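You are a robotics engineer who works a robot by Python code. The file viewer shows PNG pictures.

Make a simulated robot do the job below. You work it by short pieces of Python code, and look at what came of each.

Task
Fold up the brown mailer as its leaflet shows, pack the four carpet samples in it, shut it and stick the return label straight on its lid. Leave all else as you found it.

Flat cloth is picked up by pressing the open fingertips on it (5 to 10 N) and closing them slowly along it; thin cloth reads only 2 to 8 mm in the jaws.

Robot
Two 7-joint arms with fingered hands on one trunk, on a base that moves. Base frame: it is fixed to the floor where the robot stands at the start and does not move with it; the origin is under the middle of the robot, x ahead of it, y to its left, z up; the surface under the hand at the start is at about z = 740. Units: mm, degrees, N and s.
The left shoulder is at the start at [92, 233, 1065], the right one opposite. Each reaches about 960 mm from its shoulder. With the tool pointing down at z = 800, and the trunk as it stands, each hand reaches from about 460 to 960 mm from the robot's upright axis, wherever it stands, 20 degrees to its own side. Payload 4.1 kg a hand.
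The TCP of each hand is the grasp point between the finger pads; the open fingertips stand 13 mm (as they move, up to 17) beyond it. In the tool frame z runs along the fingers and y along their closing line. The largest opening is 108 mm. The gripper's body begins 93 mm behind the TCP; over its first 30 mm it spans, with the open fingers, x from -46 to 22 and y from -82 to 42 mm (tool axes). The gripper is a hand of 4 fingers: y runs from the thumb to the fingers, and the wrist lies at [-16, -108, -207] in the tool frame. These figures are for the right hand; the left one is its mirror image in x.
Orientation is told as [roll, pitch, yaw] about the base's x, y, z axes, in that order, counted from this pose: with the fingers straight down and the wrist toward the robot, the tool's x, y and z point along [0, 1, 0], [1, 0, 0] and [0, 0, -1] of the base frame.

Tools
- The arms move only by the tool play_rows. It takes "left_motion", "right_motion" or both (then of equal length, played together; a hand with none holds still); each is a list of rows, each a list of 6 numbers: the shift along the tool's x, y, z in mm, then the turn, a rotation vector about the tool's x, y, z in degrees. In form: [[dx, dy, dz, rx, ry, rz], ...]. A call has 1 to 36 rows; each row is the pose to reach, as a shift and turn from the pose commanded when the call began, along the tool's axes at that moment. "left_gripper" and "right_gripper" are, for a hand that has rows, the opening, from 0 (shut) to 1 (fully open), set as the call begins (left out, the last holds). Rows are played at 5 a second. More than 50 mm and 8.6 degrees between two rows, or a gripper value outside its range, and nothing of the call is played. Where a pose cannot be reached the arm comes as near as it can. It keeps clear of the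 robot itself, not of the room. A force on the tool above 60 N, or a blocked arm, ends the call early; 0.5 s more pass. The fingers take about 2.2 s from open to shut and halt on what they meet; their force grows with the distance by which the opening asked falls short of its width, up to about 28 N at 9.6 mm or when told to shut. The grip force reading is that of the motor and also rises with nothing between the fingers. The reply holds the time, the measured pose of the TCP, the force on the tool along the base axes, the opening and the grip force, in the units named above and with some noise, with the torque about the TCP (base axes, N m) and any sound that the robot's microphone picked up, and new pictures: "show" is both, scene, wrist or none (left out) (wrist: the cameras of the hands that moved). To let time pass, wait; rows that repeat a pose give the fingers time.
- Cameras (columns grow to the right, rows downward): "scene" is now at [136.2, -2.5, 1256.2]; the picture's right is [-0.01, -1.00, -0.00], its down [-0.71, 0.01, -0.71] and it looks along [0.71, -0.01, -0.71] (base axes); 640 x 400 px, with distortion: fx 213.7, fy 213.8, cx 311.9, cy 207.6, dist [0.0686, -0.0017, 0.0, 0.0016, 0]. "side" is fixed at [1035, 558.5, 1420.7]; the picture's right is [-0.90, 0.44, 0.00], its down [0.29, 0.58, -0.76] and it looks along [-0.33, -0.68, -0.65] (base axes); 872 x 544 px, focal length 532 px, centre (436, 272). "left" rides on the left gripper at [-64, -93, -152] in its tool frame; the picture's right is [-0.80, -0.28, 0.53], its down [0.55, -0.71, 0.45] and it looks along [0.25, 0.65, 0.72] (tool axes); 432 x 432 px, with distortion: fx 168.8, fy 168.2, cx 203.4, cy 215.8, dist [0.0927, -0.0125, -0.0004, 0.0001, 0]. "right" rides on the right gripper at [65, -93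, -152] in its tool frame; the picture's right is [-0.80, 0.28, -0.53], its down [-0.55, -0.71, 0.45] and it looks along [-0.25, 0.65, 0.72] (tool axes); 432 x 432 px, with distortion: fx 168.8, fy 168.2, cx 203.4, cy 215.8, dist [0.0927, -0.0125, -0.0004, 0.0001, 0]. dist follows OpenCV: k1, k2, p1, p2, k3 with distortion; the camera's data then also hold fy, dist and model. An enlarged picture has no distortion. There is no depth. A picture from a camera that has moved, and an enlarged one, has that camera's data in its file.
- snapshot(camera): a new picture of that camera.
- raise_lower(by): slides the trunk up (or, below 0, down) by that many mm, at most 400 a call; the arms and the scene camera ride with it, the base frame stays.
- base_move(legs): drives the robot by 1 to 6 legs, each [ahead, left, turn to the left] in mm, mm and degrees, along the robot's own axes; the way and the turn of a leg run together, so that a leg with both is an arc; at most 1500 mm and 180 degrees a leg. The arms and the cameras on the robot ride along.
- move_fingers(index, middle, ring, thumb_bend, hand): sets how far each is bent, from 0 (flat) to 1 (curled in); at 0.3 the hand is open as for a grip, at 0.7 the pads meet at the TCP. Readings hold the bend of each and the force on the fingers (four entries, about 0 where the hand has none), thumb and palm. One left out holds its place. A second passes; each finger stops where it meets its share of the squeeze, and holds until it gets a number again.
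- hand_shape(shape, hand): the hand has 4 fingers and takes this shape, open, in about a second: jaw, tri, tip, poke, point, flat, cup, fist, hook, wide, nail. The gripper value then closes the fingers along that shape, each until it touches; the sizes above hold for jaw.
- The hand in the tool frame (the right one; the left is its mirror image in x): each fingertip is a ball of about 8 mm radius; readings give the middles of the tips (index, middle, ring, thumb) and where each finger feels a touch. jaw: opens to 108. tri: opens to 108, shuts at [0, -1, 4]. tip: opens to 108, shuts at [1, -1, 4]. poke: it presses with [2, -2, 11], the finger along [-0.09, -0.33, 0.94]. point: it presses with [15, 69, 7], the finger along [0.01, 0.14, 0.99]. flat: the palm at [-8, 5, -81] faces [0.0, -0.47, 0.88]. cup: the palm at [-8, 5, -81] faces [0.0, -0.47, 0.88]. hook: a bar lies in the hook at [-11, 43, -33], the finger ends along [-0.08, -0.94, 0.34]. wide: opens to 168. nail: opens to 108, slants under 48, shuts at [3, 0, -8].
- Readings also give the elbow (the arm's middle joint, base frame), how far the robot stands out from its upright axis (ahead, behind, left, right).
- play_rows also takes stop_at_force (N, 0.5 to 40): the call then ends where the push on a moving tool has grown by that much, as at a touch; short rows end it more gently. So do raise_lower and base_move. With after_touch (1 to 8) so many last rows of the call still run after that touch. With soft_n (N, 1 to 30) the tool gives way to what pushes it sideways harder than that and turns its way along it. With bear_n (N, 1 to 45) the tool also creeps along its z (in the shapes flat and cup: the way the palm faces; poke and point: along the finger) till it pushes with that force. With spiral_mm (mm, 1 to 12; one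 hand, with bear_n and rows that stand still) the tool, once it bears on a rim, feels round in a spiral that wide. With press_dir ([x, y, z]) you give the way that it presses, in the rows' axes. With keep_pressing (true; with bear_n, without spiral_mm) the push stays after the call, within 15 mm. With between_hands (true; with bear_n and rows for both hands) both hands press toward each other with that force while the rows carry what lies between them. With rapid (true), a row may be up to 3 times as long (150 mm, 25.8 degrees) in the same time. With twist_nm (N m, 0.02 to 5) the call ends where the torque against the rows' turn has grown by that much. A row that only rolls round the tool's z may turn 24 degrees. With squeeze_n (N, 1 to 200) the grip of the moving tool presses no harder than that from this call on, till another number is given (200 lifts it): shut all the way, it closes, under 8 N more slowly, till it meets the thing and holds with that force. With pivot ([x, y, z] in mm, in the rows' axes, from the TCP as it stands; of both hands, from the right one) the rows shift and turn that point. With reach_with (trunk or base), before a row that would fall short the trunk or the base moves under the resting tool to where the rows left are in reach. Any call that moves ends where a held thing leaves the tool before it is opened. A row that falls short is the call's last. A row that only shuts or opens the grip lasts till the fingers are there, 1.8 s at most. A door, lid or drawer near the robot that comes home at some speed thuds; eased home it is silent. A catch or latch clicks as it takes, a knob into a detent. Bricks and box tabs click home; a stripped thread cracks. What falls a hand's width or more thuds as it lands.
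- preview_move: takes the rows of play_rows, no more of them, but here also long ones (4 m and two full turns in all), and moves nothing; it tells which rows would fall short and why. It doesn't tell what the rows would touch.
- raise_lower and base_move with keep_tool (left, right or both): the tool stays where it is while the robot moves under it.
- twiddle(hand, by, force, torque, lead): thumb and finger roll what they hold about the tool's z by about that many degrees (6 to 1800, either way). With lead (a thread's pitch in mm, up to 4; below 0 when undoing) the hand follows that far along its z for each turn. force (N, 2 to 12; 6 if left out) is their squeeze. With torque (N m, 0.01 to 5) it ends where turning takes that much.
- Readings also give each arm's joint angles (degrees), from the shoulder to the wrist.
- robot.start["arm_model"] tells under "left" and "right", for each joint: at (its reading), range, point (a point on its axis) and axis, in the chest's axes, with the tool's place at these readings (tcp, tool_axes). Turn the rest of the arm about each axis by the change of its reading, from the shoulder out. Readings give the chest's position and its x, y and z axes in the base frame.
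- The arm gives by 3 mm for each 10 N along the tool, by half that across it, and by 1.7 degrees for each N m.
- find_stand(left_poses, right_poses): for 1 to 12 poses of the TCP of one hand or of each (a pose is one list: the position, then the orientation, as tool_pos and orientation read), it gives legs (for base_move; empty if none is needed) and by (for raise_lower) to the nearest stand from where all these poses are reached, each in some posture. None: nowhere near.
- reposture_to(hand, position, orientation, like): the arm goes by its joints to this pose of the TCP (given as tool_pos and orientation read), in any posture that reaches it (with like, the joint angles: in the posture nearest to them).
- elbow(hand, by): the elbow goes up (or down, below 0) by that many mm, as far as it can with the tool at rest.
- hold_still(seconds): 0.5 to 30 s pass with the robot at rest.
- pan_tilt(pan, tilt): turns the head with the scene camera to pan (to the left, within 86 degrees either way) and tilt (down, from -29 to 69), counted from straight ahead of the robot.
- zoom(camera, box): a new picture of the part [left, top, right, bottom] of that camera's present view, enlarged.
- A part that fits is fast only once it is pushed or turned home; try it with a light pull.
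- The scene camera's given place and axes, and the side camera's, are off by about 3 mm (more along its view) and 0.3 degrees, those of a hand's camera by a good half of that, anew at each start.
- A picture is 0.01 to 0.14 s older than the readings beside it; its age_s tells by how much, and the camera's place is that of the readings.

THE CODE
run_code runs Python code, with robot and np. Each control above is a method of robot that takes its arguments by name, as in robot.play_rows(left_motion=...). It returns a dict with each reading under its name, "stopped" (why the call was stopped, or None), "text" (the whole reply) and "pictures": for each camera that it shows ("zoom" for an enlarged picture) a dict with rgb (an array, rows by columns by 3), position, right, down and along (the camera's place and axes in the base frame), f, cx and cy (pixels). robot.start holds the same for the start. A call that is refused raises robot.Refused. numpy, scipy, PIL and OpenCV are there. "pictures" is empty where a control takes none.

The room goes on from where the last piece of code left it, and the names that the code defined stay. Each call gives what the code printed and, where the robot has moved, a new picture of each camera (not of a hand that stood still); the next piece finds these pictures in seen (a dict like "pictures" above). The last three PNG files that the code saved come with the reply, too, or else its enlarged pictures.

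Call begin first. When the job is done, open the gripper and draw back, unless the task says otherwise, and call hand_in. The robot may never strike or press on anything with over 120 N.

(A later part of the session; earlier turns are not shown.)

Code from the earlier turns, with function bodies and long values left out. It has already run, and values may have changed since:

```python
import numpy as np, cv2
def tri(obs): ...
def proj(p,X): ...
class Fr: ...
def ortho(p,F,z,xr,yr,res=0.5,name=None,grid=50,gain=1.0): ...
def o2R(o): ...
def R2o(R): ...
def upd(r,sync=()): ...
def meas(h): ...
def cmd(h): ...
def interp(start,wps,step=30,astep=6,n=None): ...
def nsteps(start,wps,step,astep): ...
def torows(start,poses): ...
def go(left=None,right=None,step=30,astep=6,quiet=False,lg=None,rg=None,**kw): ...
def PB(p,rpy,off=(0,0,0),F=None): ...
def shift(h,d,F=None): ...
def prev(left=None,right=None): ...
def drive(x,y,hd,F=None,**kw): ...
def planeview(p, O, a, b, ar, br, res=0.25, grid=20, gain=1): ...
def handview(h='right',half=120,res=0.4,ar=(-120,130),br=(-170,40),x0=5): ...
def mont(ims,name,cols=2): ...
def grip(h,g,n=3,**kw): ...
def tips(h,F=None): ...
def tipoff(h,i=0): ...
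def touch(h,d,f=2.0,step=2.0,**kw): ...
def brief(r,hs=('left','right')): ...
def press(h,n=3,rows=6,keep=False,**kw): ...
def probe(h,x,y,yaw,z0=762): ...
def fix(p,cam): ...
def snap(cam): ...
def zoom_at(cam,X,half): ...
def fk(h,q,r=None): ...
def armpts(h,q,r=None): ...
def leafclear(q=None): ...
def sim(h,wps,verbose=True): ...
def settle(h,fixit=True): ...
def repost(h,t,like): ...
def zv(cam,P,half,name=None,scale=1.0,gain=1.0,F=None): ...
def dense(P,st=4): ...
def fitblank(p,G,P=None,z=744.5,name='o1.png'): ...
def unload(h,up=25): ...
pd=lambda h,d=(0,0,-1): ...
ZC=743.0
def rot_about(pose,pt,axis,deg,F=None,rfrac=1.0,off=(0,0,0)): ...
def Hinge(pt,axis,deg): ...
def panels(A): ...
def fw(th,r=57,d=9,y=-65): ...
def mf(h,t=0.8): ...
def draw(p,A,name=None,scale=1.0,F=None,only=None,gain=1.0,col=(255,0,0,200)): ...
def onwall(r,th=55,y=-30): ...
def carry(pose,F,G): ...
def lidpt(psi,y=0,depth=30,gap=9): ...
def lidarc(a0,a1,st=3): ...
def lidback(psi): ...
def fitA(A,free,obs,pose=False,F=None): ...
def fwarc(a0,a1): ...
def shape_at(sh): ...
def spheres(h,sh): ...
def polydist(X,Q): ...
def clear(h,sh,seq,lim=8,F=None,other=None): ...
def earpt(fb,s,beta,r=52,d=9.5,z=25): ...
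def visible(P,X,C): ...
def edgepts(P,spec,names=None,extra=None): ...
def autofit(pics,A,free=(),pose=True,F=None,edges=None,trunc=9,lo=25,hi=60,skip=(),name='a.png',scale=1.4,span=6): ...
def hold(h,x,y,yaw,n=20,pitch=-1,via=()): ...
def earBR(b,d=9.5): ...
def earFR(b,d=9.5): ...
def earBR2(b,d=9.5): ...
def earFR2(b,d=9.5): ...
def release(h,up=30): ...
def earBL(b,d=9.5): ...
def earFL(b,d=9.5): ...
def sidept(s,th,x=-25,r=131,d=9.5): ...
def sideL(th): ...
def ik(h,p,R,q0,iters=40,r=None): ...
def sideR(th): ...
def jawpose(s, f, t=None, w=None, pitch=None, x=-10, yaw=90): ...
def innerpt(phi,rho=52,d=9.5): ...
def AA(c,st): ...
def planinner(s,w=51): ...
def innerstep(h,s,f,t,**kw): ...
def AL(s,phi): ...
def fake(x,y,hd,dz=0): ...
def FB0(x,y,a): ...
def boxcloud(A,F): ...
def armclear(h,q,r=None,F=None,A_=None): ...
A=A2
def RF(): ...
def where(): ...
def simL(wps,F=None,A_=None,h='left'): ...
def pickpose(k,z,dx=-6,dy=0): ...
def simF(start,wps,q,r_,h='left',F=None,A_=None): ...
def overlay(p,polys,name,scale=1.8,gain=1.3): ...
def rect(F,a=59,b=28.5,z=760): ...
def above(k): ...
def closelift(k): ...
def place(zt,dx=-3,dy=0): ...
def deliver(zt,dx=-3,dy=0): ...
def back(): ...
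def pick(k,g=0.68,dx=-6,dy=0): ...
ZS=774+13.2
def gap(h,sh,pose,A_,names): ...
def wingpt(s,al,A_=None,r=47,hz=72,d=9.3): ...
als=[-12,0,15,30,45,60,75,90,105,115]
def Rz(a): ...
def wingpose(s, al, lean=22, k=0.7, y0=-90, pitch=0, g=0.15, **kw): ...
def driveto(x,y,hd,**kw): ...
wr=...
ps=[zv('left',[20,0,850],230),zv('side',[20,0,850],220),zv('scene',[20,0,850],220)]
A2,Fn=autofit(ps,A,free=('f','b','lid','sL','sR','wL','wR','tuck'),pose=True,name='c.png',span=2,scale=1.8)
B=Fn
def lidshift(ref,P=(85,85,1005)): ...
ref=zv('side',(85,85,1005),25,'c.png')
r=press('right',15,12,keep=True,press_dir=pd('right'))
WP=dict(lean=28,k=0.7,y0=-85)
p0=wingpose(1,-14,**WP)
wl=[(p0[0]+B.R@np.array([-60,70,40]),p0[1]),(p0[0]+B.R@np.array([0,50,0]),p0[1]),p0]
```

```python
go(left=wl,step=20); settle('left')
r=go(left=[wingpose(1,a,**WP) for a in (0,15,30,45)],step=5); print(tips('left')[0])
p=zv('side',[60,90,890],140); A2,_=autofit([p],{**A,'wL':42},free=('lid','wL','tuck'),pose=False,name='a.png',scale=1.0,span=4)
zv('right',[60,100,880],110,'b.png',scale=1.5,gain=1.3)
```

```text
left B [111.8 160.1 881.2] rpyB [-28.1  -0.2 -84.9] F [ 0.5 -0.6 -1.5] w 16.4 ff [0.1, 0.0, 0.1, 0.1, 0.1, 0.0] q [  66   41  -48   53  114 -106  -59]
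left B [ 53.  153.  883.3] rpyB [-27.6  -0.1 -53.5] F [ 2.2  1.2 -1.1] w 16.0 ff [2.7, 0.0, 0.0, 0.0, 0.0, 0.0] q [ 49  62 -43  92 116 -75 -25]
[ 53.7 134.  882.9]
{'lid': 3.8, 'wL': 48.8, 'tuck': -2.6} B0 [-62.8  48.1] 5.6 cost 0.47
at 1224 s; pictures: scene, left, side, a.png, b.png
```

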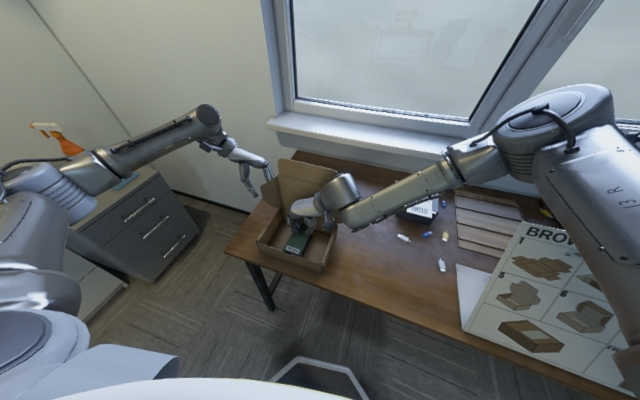

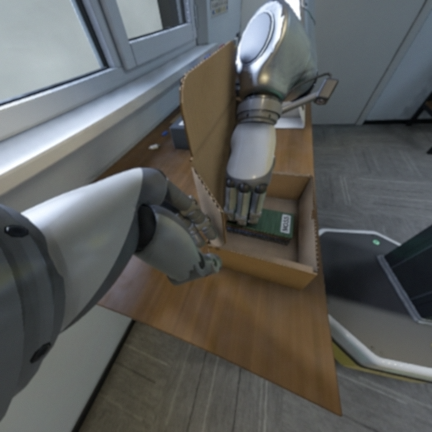

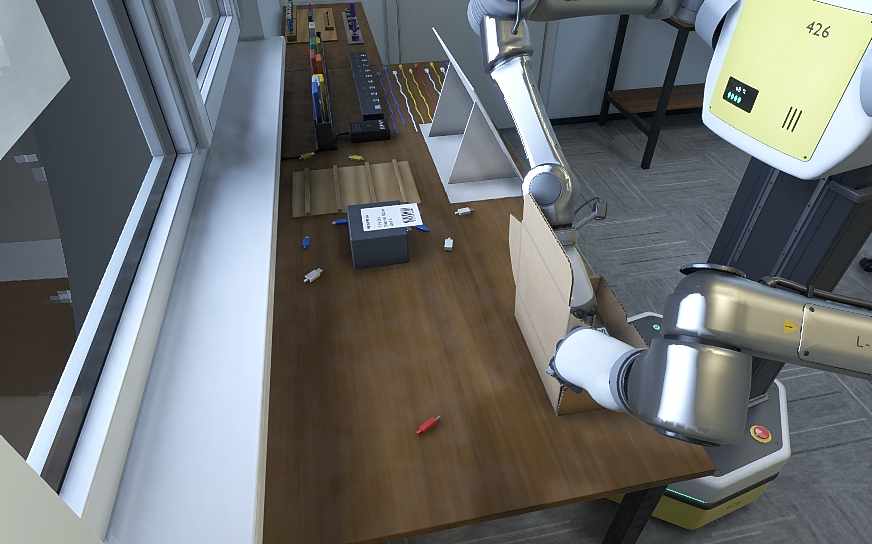

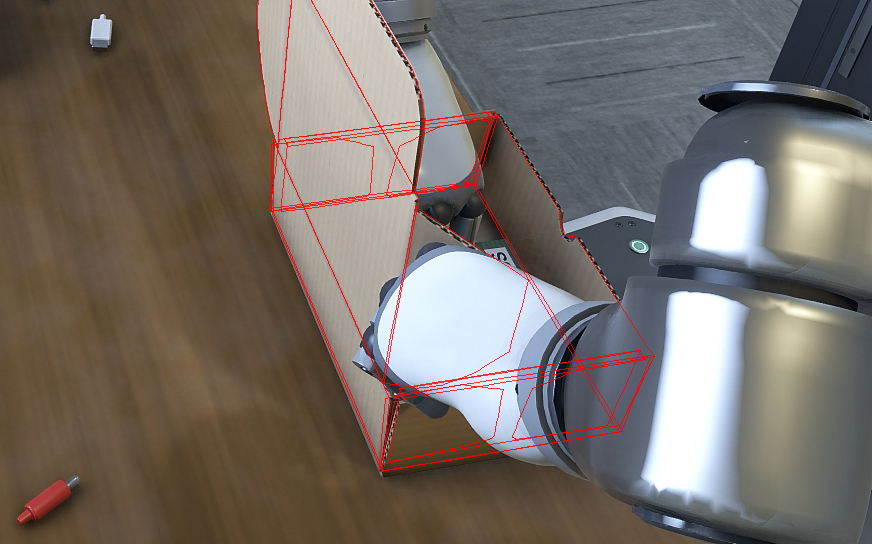

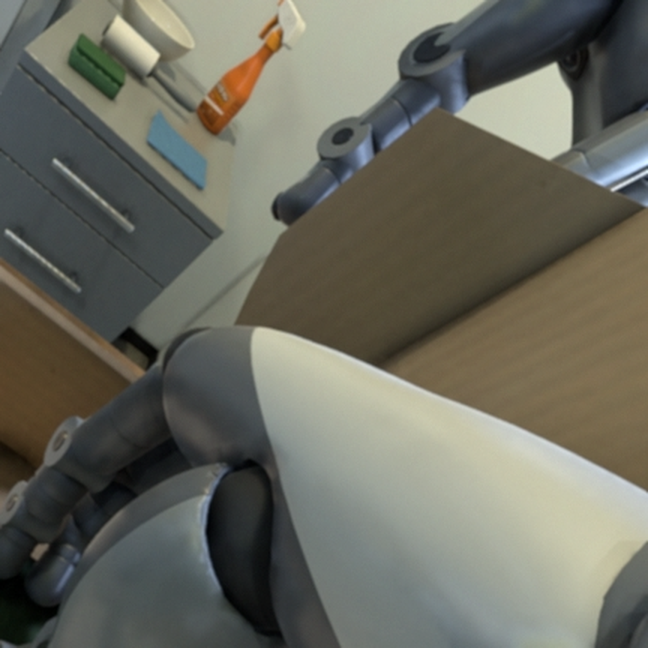

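```python
r=go(left=[wingpose(1,a,**WP) for a in (60,75,90,103,112)],step=5); print(tips('left')[0]); brief(r,['right'])
p=zv('side',[60,90,890],140); A2,_=autofit([p],{**A,'wL':114},free=('lid','wL','tuck'),pose=False,name='a.png',scale=1.0,span=4)
r=go(left=[wingpose(1,a,**WP) for a in (100,85,70,55)],step=6)
p=zv('side',[60,90,890],140); p2=zv('right',[60,100,880],110); A2,_=autofit([p,p2],{**A,'wL':80},free=('lid','wL','tuck'),pose=False,name='b.png',scale=1.0,span=4)
draw(p2,A2,'c.png',1.5,gain=1.3)
```

```text
left B [ 21.6  98.3 883.1] rpyB [-27.9  -0.4  -6.7] F [-0.6  1.7  1.2] w 16.2 ff [2.1, 0.0, 0.1, 0.0, 0.1, 0.1] q [ 33  75 -48 129  62 -40  55]
[ 34.9  86.6 884.1]
right B [ 24.8  -0.4 787.7] rpyB [-0.1 -0.8 90.1] F [ 0.4 -1.1 15.5] w 20.8 ff [0.0, 0.0, 0.1, 0.0, 15.9, 0.2] q [  91   27 -116  104   37  -15   58]
{'lid': 2.8, 'wL': 109.1, 'tuck': -1.0} B0 [-62.8  48.1] 5.6 cost 0.46
left B [ 45.5 149.5 882. ] rpyB [-27.7  -0.1 -46.6] F [ 0.4  0.7 -0.5] w 16.1 ff [0.1, 0.1, 0.1, 0.0, 0.0, 0.1] q [ 48  66 -46  98 116 -66 -19]
{'lid': 2.1, 'wL': 73.1, 'tuck': -4.3} B0 [-62.8  48.1] 5.6 cost 0.49
at 1230 s; pictures: scene, left, side, a.png, b.png, c.png
```

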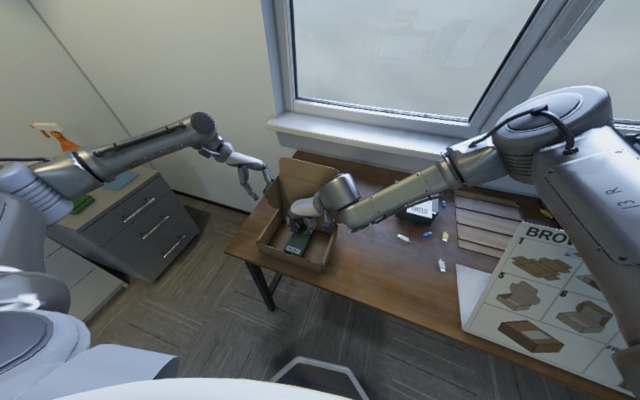

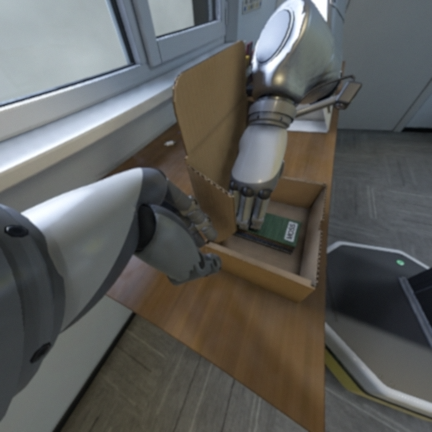

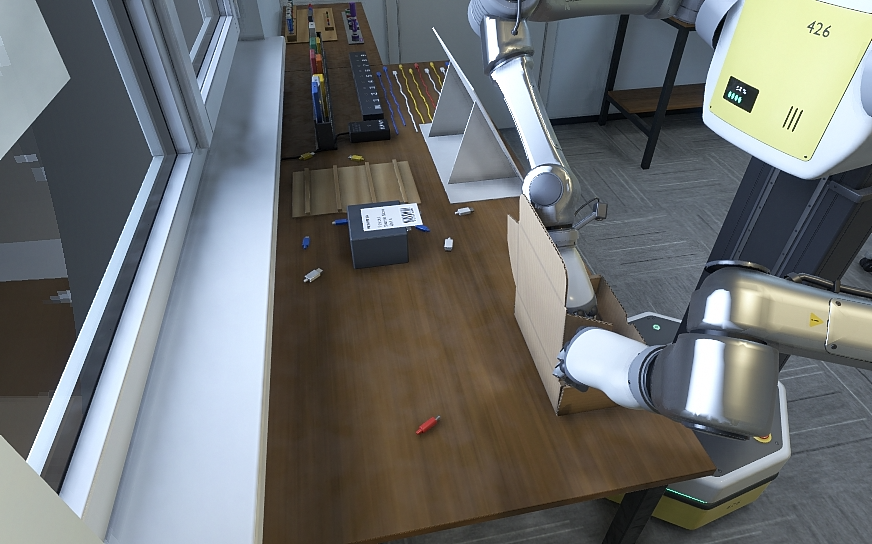

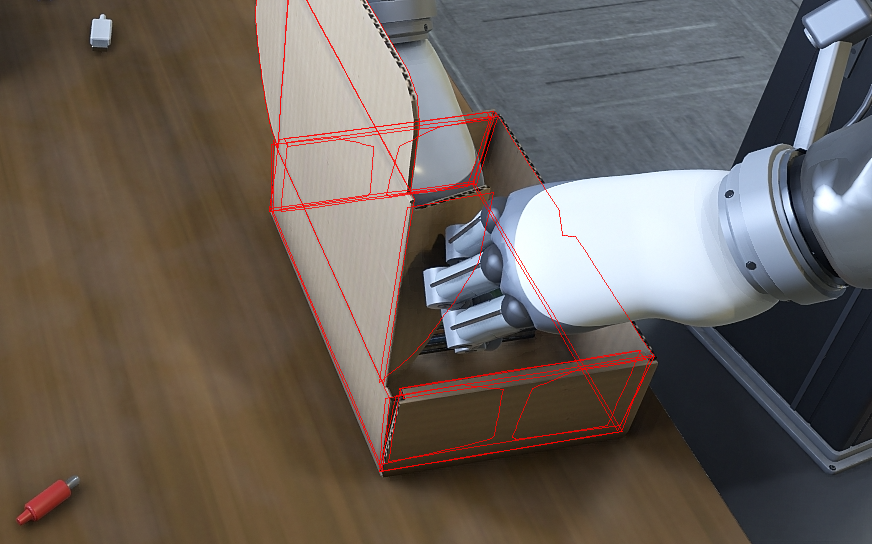

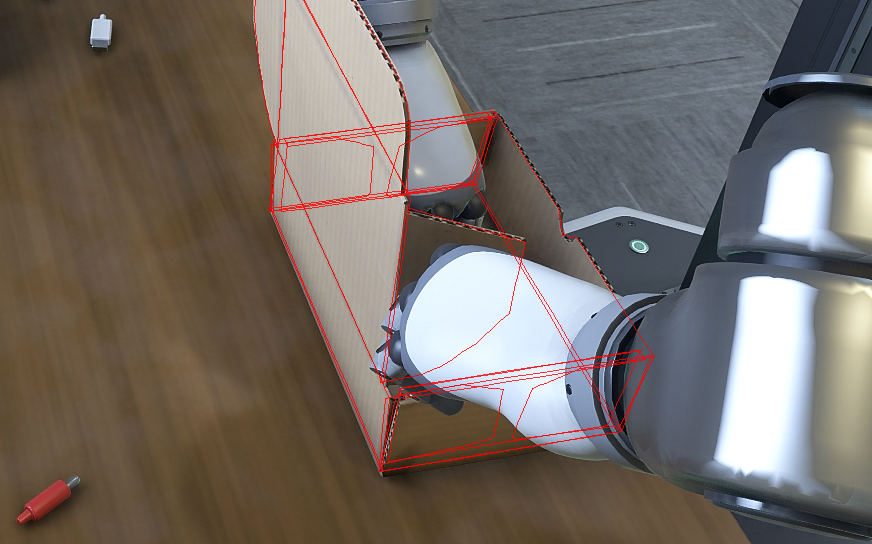

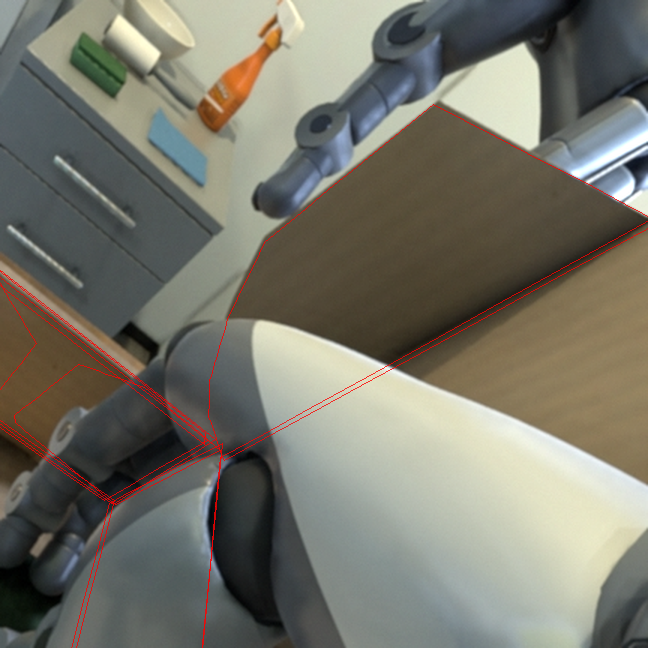

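```python
clear('left',('jaw',0.15),[(wingpose(1,a,**WP),{**A,'wL':a}) for a in (115,123)],other=(('jaw',0.2),),lim=10)
r=go(left=[wingpose(1,a,**WP) for a in (70,85,100,112,123)],step=5); print(tips('left')[0])
p=zv('side',[60,90,890],140); A2,_=autofit([p],{**A,'wL':120},free=('lid','wL','tuck'),pose=False,name=None,span=3)
r=go(left=[wingpose(1,a,**WP) for a in (110,95,80,65)],step=6,quiet=True)
r=go(left=[shift('left',[-40,60,40]),PB([-40,170,950],[0,0,-70])],step=15,quiet=True)
ps=[zv('left',[20,0,850],230),zv('side',[20,0,850],220),zv('scene',[20,0,850],220)]
A2,Fn=autofit(ps,{**A,'wL':84},free=('lid','wL','tuck'),pose=True,name='c.png',span=2,scale=1.8)
zv('side',[60,90,890],140,'a.png')
```

```text
clear: wL/i1:9@1, wL/i2:3@1, wL/i3:1@0
left B [ 23.2  85.7 883.5] rpyB [-28.2  -0.3   1.2] F [-0.4  2.6  0.2] w 16.5 ff [2.3, 0.0, 0.0, 0.1, 0.0, 0.1] q [ 31  73 -49 132  48 -44  71]
[ 39.4  77.  883.3]
{'lid': 0.9, 'wL': 122.8, 'tuck': -0.6} B0 [-62.8  48.1] 5.6 cost 0.44
{'lid': 0.4, 'wL': 79.5, 'tuck': -1.6} B0 [-62.7  48.5] 5.6 cost 0.42
at 1240 s; pictures: scene, left, side, c.png, a.png
```

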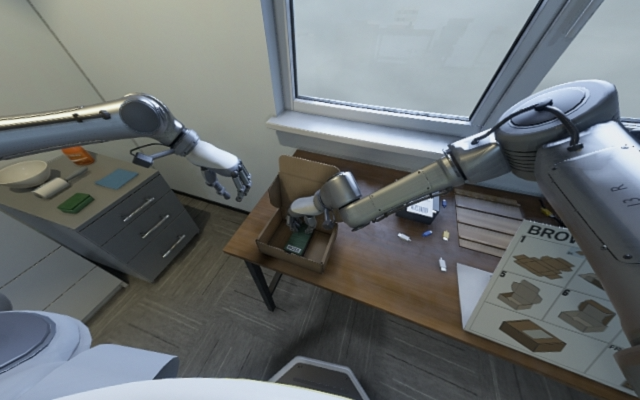

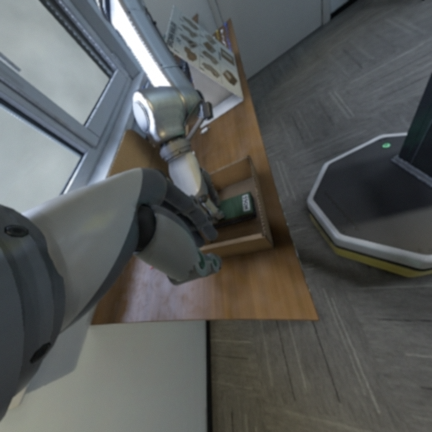

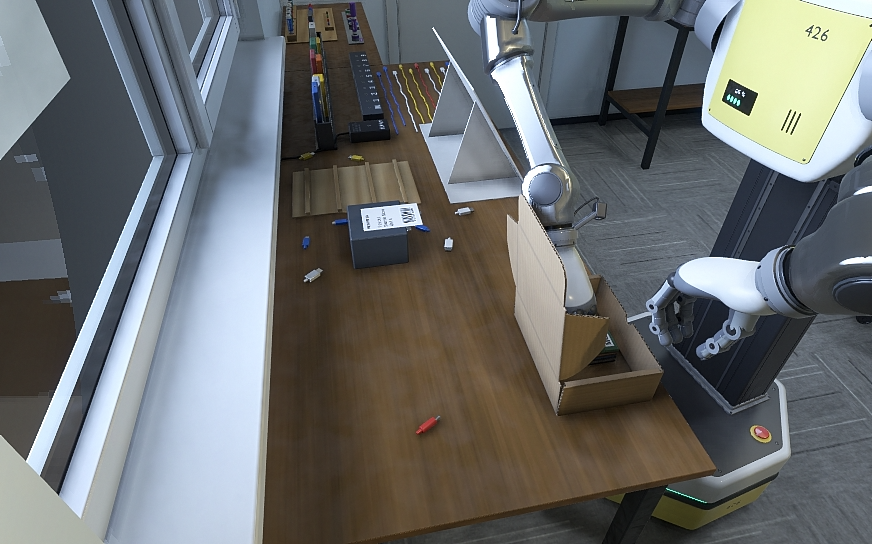

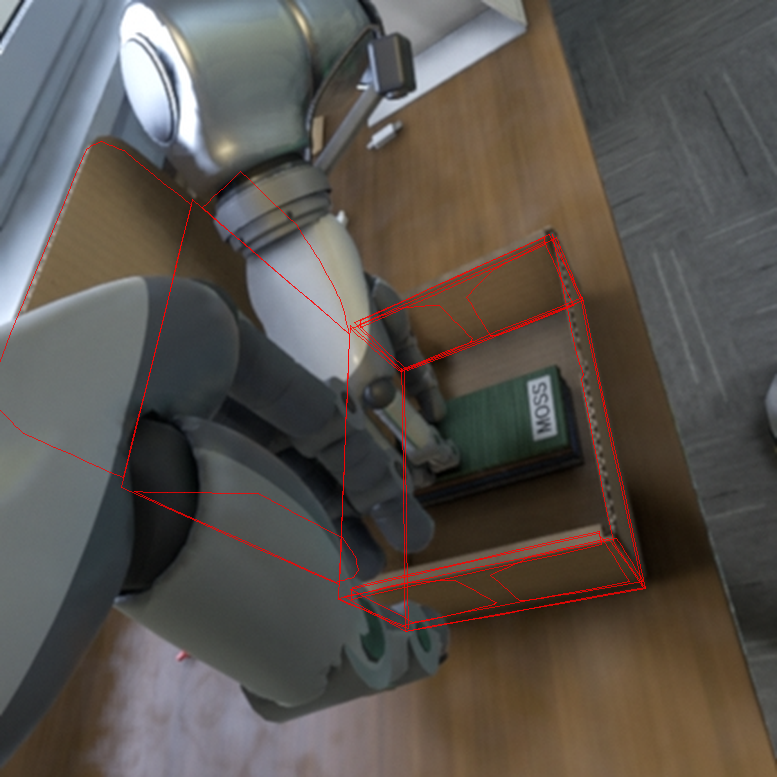

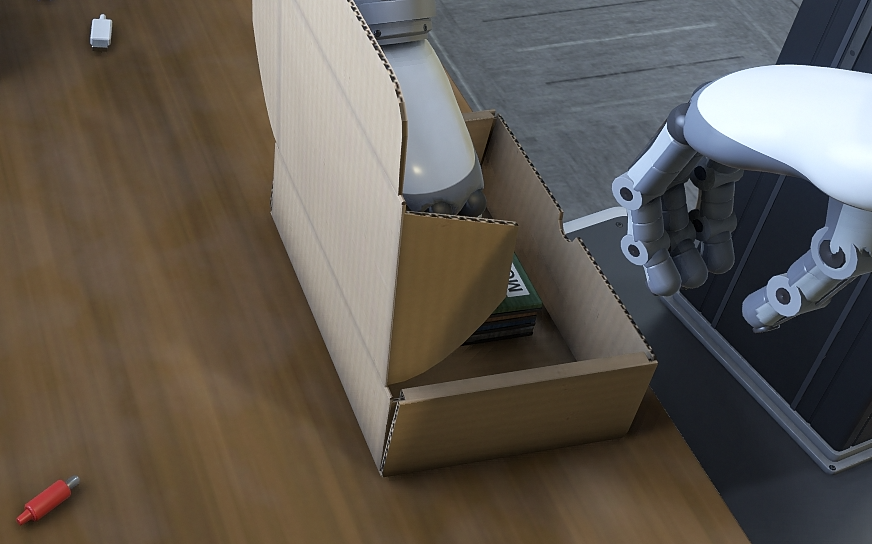

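```python
p=zv('side',[60,90,890],140)
A3={**A,'lid':A2['lid'],'tuck':A2['tuck']}
for w in (76,80,84,88,92):
    Q=panels({**A3,'wL':w})['wL']; print(w,np.round(proj(p,B.w(Q[[5,6,0]]))).tolist())
A3['wL']=82
draw(p,A3,'a.png',1.0)
M=Hinge([74,0,ZC],[0,-1,0],A3['b'])@Hinge([142,0,ZC],[0,-1,0],A3['lid'])@Hinge([0,97,ZC],[1,0,0],82)
O=B.w((M@np.array([142,97,ZC-1.5,1]))[:3]); ua=B.R@M[:3,0]; ur=B.R@M[:3,1]
planeview(p,O,ua,ur,(-10,155),(-10,75),0.2,10,1.8).save('b.png')
zv('side',[75,100,812],30,'c.png',gain=1.5)
```

```text
76 [[518.0, 237.0], [398.0, 209.0], [381.0, 382.0]]
80 [[516.0, 231.0], [398.0, 209.0], [381.0, 382.0]]
84 [[513.0, 225.0], [397.0, 209.0], [380.0, 382.0]]
88 [[510.0, 219.0], [397.0, 209.0], [380.0, 382.0]]
92 [[506.0, 213.0], [397.0, 209.0], [380.0, 382.0]]
at 1240 s; pictures: a.png, b.png, c.png
```

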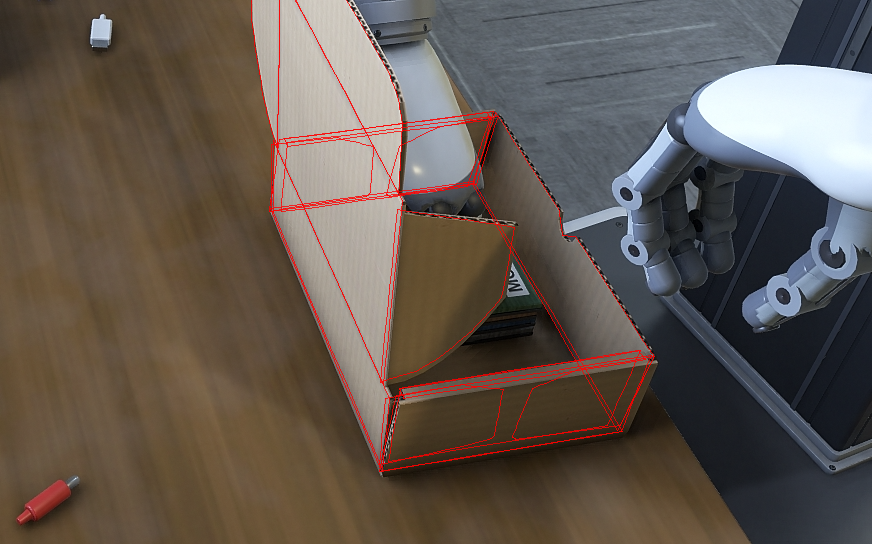

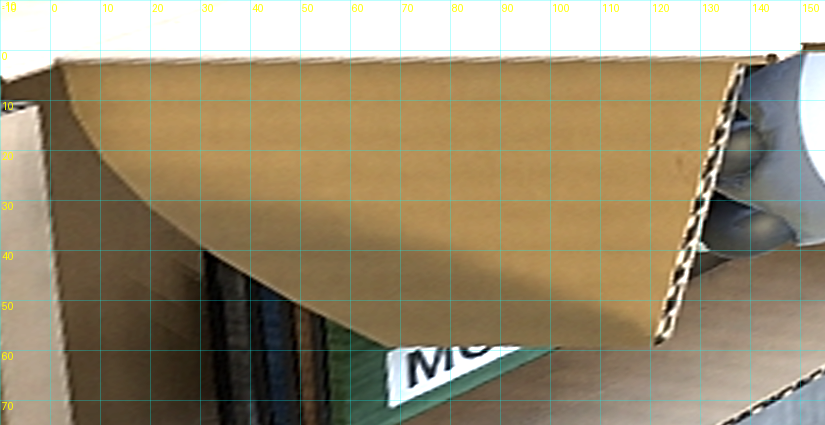

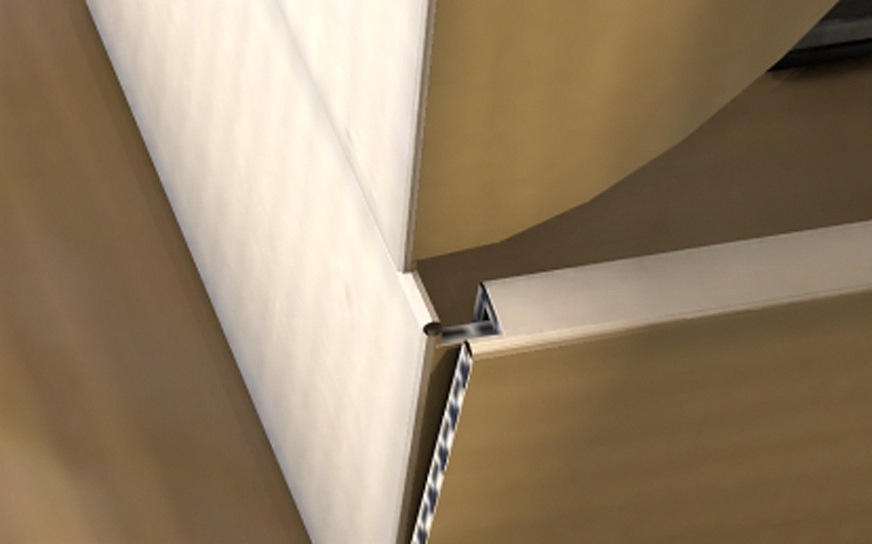

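```python
A['wL']=85
print('ref right',gap('right',('jaw',0.2),PB([23,0,ZS],[0,-1,90]),A,('lid','tuck')))
for y,pt,yaw in ((0,-1,-90),(-12,-1,-90),(-12,6,-90),(-12,10,-90),(-12,4,-80),(-12,4,-100)):
    print(y,pt,yaw,gap('left',('jaw',0.08),PB([23,y,ZS],[0,pt,yaw]),A,('lid','tuck','wL')))
```

```text
ref right {'lid': (6.0, 'wrist', [39, -88, 962]), 'tuck': (1.0, 'wrist', [39, -112, 992])}
0 -1 -90 {'lid': (6.0, 'wrist', [39, 88, 962]), 'tuck': (1.0, 'wrist', [39, 112, 992]), 'wL': (-11.6, 'wrist', [39, 88, 962])}
-12 -1 -90 {'lid': (6.0, 'wrist', [39, 76, 962]), 'tuck': (-2.3, 'wrist', [39, 100, 992]), 'wL': (-5.5, 'wrist', [39, 76, 962])}
-12 6 -90 {'lid': (8.3, 'wrist', [39, 54, 971]), 'tuck': (-5.1, 'wrist', [39, 88, 1028]), 'wL': (16.3, 'wrist', [39, 54, 971])}
-12 10 -90 {'lid': (8.5, 'wrist', [39, 32, 957]), 'tuck': (-4.3, 'wrist', [39, 71, 1034]), 'wL': (28.9, 'wrist', [39, 41, 975])}
-12 4 -80 {'lid': (6.5, 'palm', [61, -36, 883]), 'tuck': (13.3, 'wrist', [20, 97, 1024]), 'wL': (12.1, 'wrist', [26, 62, 969])}
-12 4 -100 {'lid': (-4.1, 'wrist', [51, 57, 969]), 'tuck': (-23.1, 'wrist', [58, 92, 1024]), 'wL': (10.0, 'wrist', [51, 57, 969])}
at 1240 s; pictures: none, as the robot has not moved
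```

```python
release('right',12)
go(right=[PB([0,0,830],[0,-1,90]),PB([-20,-30,900],[0,-1,90]),PB([-20,-190,930],[0,-1,85])],step=15,rg=0.15)
wl=[PB([-50,60,930],[0,3,-85]),PB([-25,-10,880],[0,5,-90]),PB([0,-10,800],[0,5,-90]),PB([19,-10,791],[0,5,-90])]
simL(wl); clear('left',('jaw',0.08),[(p,A) for p in interp(cmd('left'),wl,10,10)],lim=10,other=(('jaw',0.15),))
ref=zv('side',(85,85,1005),25)
go(left=wl[:3],lg=0.08,step=15); settle('left'); go(left=wl[3:],step=4); settle('left'); print(lidshift(ref))
zv('right',[60,30,930],130,'b.png',scale=1.6,gain=1.3)
```

```text
right B [ -20.1 -190.2  929.5] rpyB [ 0.3 -1.4 85.2] F [-0.   0.1 -0.1] w 15.5 ff [0.0, 0.1, 0.0, 0.0, 0.0, 0.0] q [ 104   62 -122  140   37  -19   56]
simL q [ 52  51 -62 115  87 -63 -35] err 0.5 {'leaf': (525, 551), 'box': (22, 83), 'disp': (390, 443)}
  clear: tuck/wrist:0@32
left B [  2.2  -9.5 798.2] rpyB [  0.1   5.1 -90.1] F [ 0.3  0.3 -0.9] w 8.2 ff [0.1, 0.0, 0.1, 0.0, 0.0, 0.1] q [ 51  54 -61 120  86 -63 -32]
left B [ 16.9 -12.8 790.9] rpyB [  0.1   5.1 -90.2] F [0.5 0.7 0.5] w 8.2 ff [0.0, 0.1, 0.1, 0.0, 0.0, 0.0] q [ 52  52 -62 117  86 -63 -34]
(array([308]), array([308, 652]))
at 1259 s; pictures: scene, right, left, side, b.png
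```

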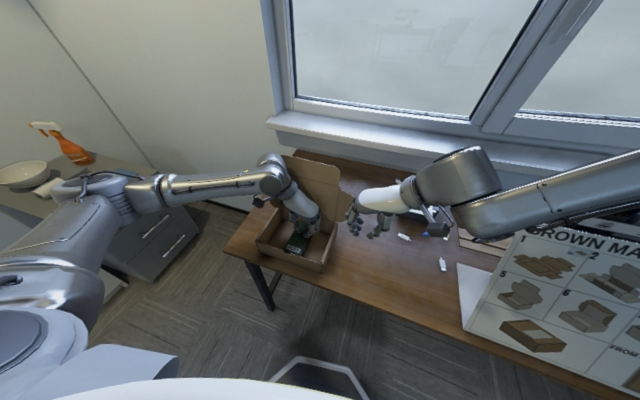

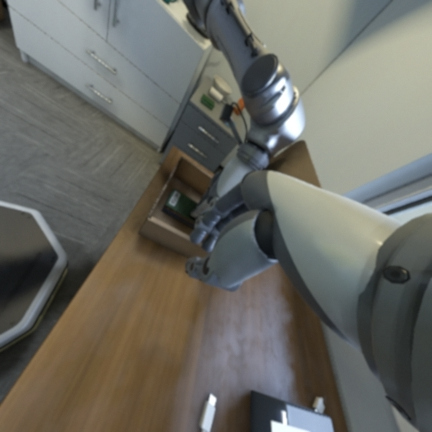

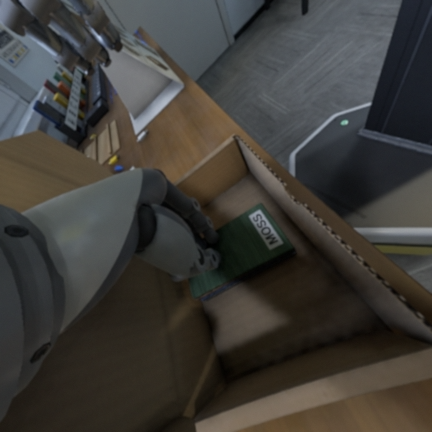

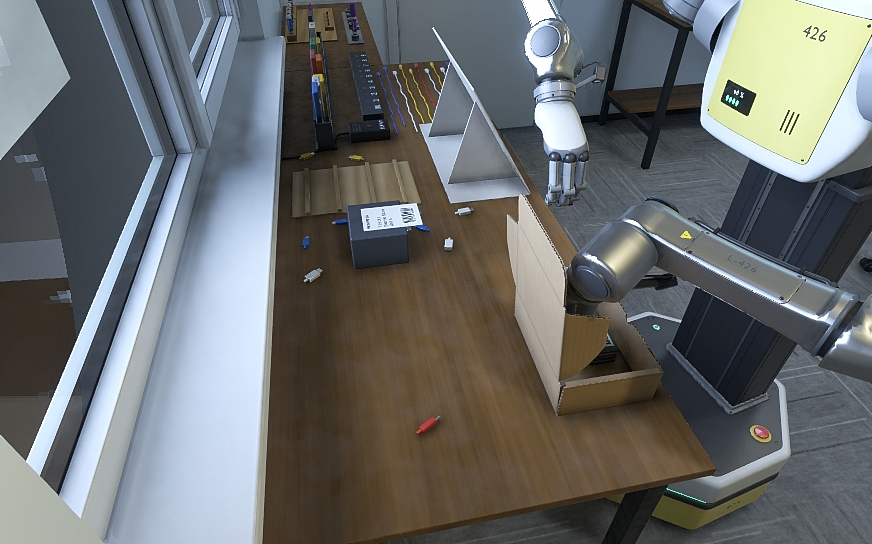

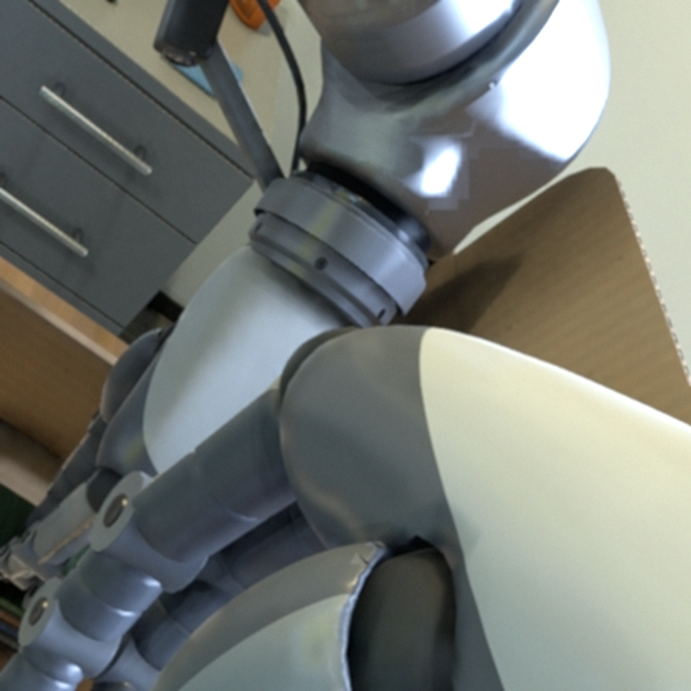

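```python
go(left=[PB([26,-9,790],[0,5,-90])],step=4,quiet=True); settle('left'); print(lidshift(ref))
r=press('left',15,12,keep=True,press_dir=pd('left')); brief(r,['left']); print(lidshift(ref))
A.update(lid=1.0)
p0=wingpose(-1,-14,**WP)
wr=[(p0[0]+B.R@np.array([-60,-60,40]),p0[1]),(p0[0]+B.R@np.array([0,-45,0]),p0[1]),p0]
als2=[0,15,30,45,60,75,90,103,113,123]
simL(wr+[wingpose(-1,a,**WP) for a in als2],h='right'); print(prev(right=wr+[wingpose(-1,a,**WP) for a in als2])[:200])
clear('right',('jaw',0.15),[(p,A) for p in interp(cmd('right'),wr,10,10)],lim=10)
clear('right',('jaw',0.15),[(wingpose(-1,a,**WP),{**A,'wR':a}) for a in als2],other=(('jaw',0.08),),lim=15)
clear('left',('jaw',0.08),[(cmd('left'),{**A,'wR':a}) for a in als2],lim=10)
```

```text
(array([308]), array([308, 813]))
left B [ 27.9  -7.2 788.3] rpyB [  0.2   4.6 -89.7] F [-1.2  3.2 16. ] w 8.3 ff [13.6, 2.4, 0.0, 0.0, 0.0, 0.0] q [ 52  51 -61 114  87 -63 -36]
(array([308]), array([308, 799]))
simL q [ 74  41 -96 134  19 -81 143] err 0.4 {'leaf': (116, 181), 'box': (146, 155), 'disp': (197, 241)}
every row is in reach
right fingertips at the last pose, as now bent (base frame): [[591.0, 53.0, 885.0], [587.0, 38.0, 876.0], [582.0, 20.0, 872.0], [558.0, 54.0, 883.0]]
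  clear: 
  clear: otherhand/i3:15@9, wR/i1:10@9, wR/i2:3@9, wR/i3:1@0, wR/m2:14@9, wR/m3:14@9
  clear: lid/palm:9@0, lid/wrist:9@0, tuck/wrist:-1@0, wL/wrist:9@9, wR/m1:4@9, wR/palm:8@9
at 1264 s; pictures: scene, left, side, 1349_zoom.png, 1352_zoom.png
```

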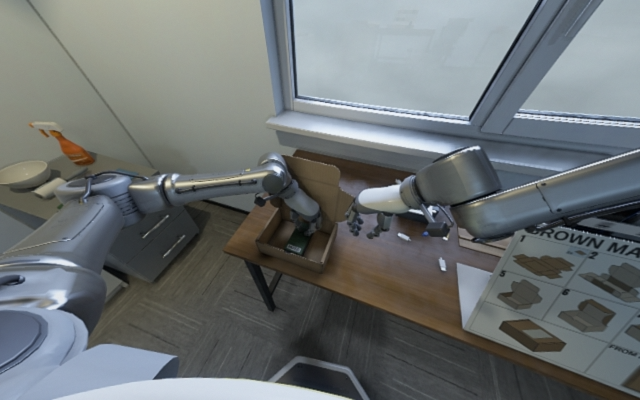

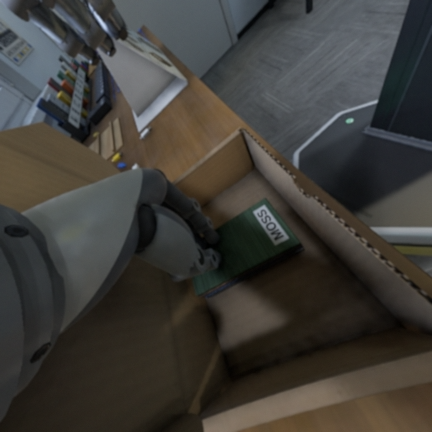

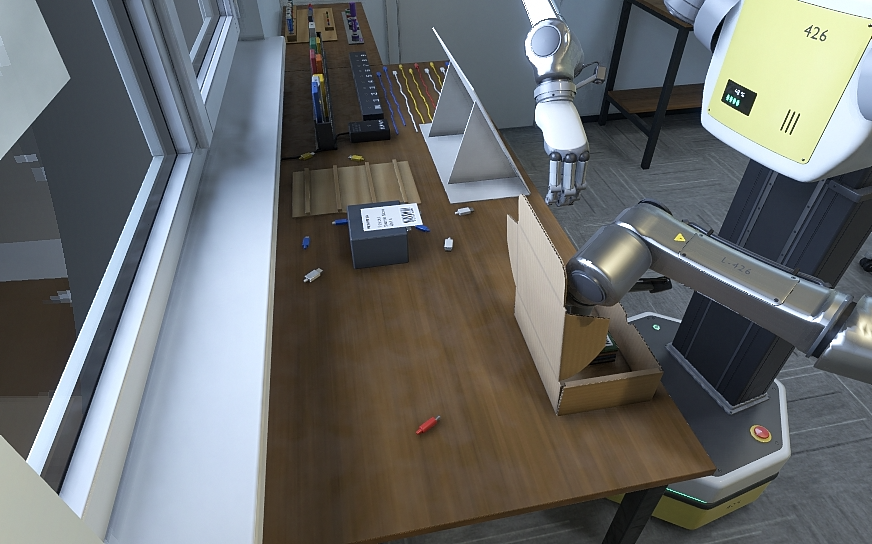

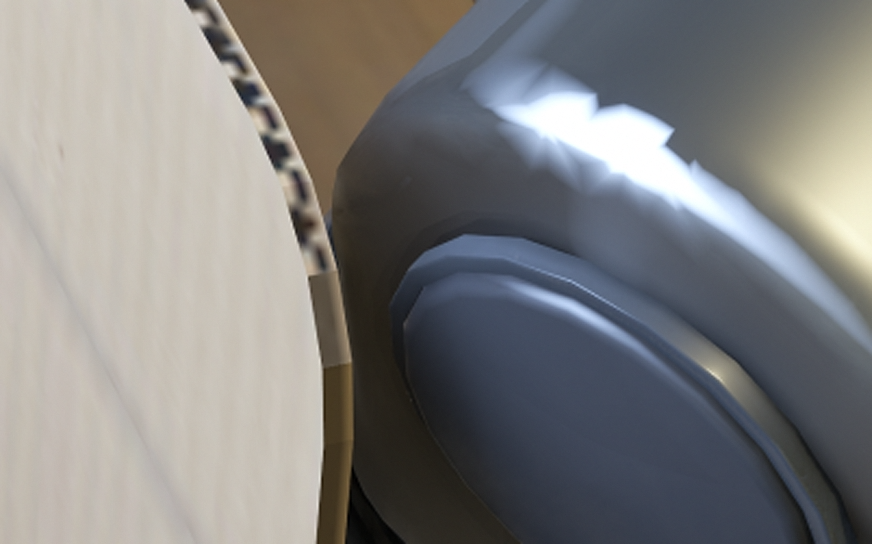

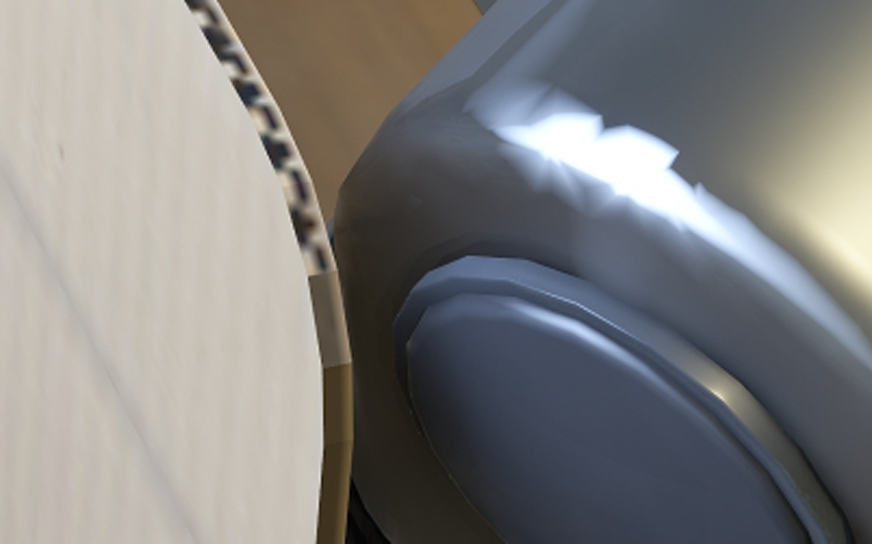

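```python
for w in wr:
    go(right=[w],step=20,quiet=True); print(leafclear())
settle('right')
r=go(right=[wingpose(-1,a,**WP) for a in (0,15,30,45)],step=5); print(tips('right')[0],leafclear())
zv('left',[60,-100,880],110,'b.png',scale=1.5,gain=1.3); zv('right',[60,-100,870],110,'c.png',scale=1.5,gain=1.3)
```

```text
147
173
185
right B [  59.5 -155.2  884.5] rpyB [28.  -0.1 53.5] F [ 1.3 -2.9 -0.8] w 15.3 ff [2.8, 0.1, 0.0, 0.0, 0.0, 0.0] q [  94   57 -122  115   11    0  115]
[  61.3 -135.7  885.4] 141
at 1274 s; pictures: scene, right, side, b.png, c.png
```

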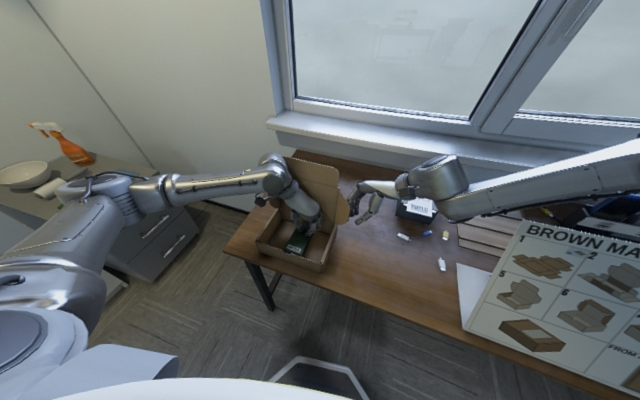

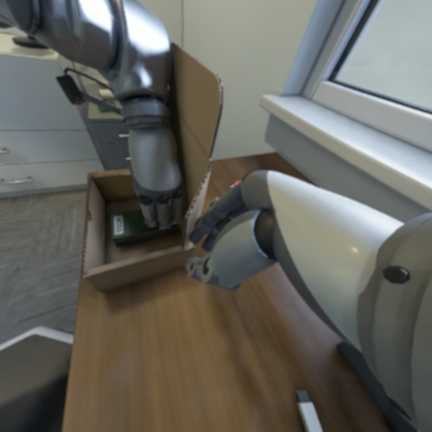

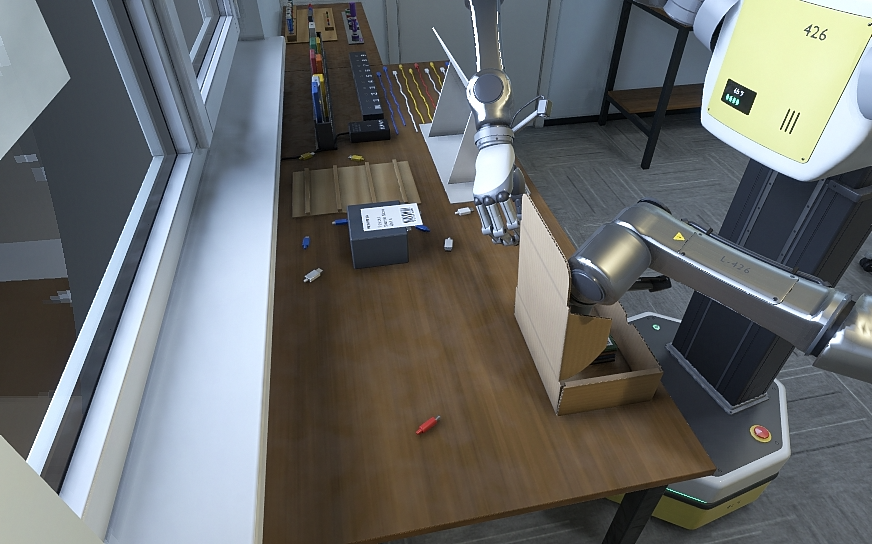

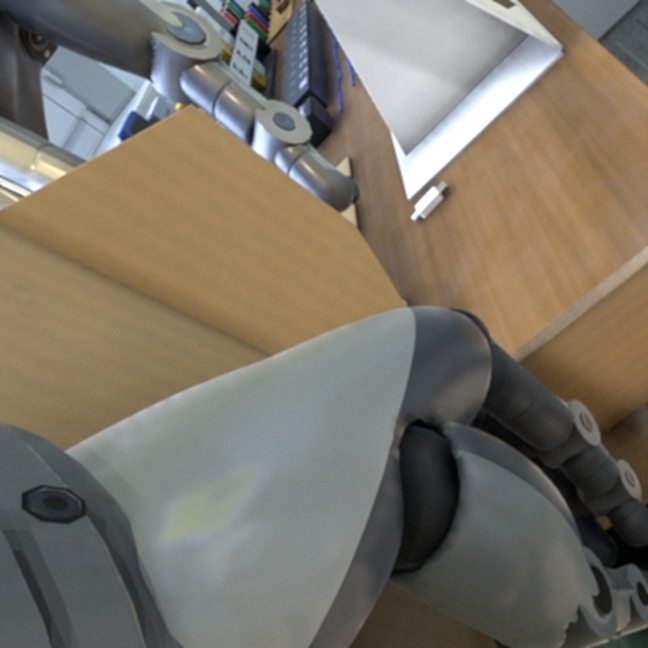

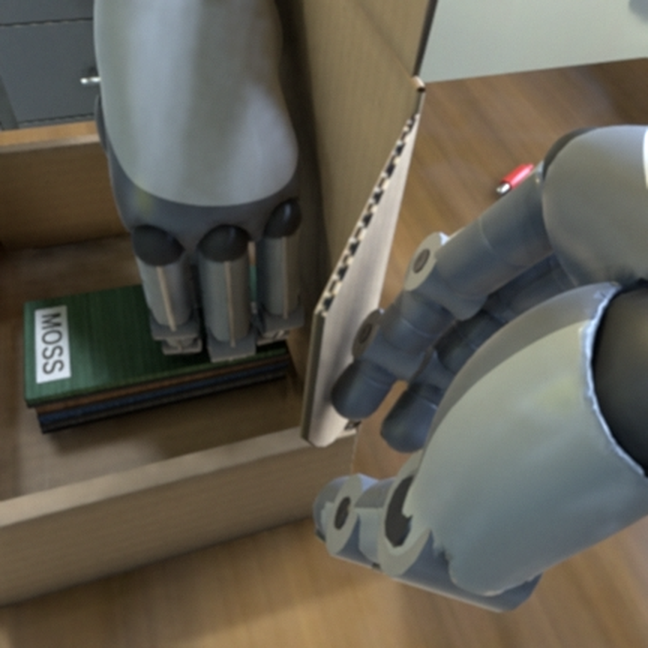

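```python
r=go(right=[wingpose(-1,a,**WP) for a in (60,75)],step=5,quiet=True); print(leafclear())
r=go(right=[wingpose(-1,a,**WP) for a in (90,103,113,118)],step=5); print(tips('right')[0],leafclear(),wingpt(-1,118)); brief(r,['left'])
p=zv('left',[60,-90,890],110); p2=zv('scene',[60,-90,890],110); p3=zv('right',[60,-90,890],110)
A2,_=autofit([p,p2,p3],{**A,'wR':117},free=('lid','wR'),pose=False,name='a.png',scale=1.6,span=3); draw(p2,A2,'b.png',1.3,gain=1.5); draw(p3,A2,'c.png',1.5,gain=1.5)
```

```text
156
right B [ 26.5 -93.2 885.8] rpyB [28.3  0.   2.3] F [-0.7 -2.6  0. ] w 14.8 ff [2.4, 0.0, 0.0, 0.0, 0.0, 0.0] q [  85   42 -108  135   17  -72  152]
[ 40.6 -82.  886.4] 168 [ 41.4 -81.8 886.1]
left B [ 27.9  -8.1 787.2] rpyB [  0.3   4.6 -89.6] F [-0.1  0.2 14. ] w 9.0 ff [15.2, 0.0, 0.0, 0.0, 0.1, 0.1] q [ 52  51 -61 114  87 -63 -36]
{'lid': 4.8, 'wR': 123.5} B0 [-62.8  48.1] 5.6 cost 0.61
at 1278 s; pictures: scene, right, side, a.png, b.png, c.png
```

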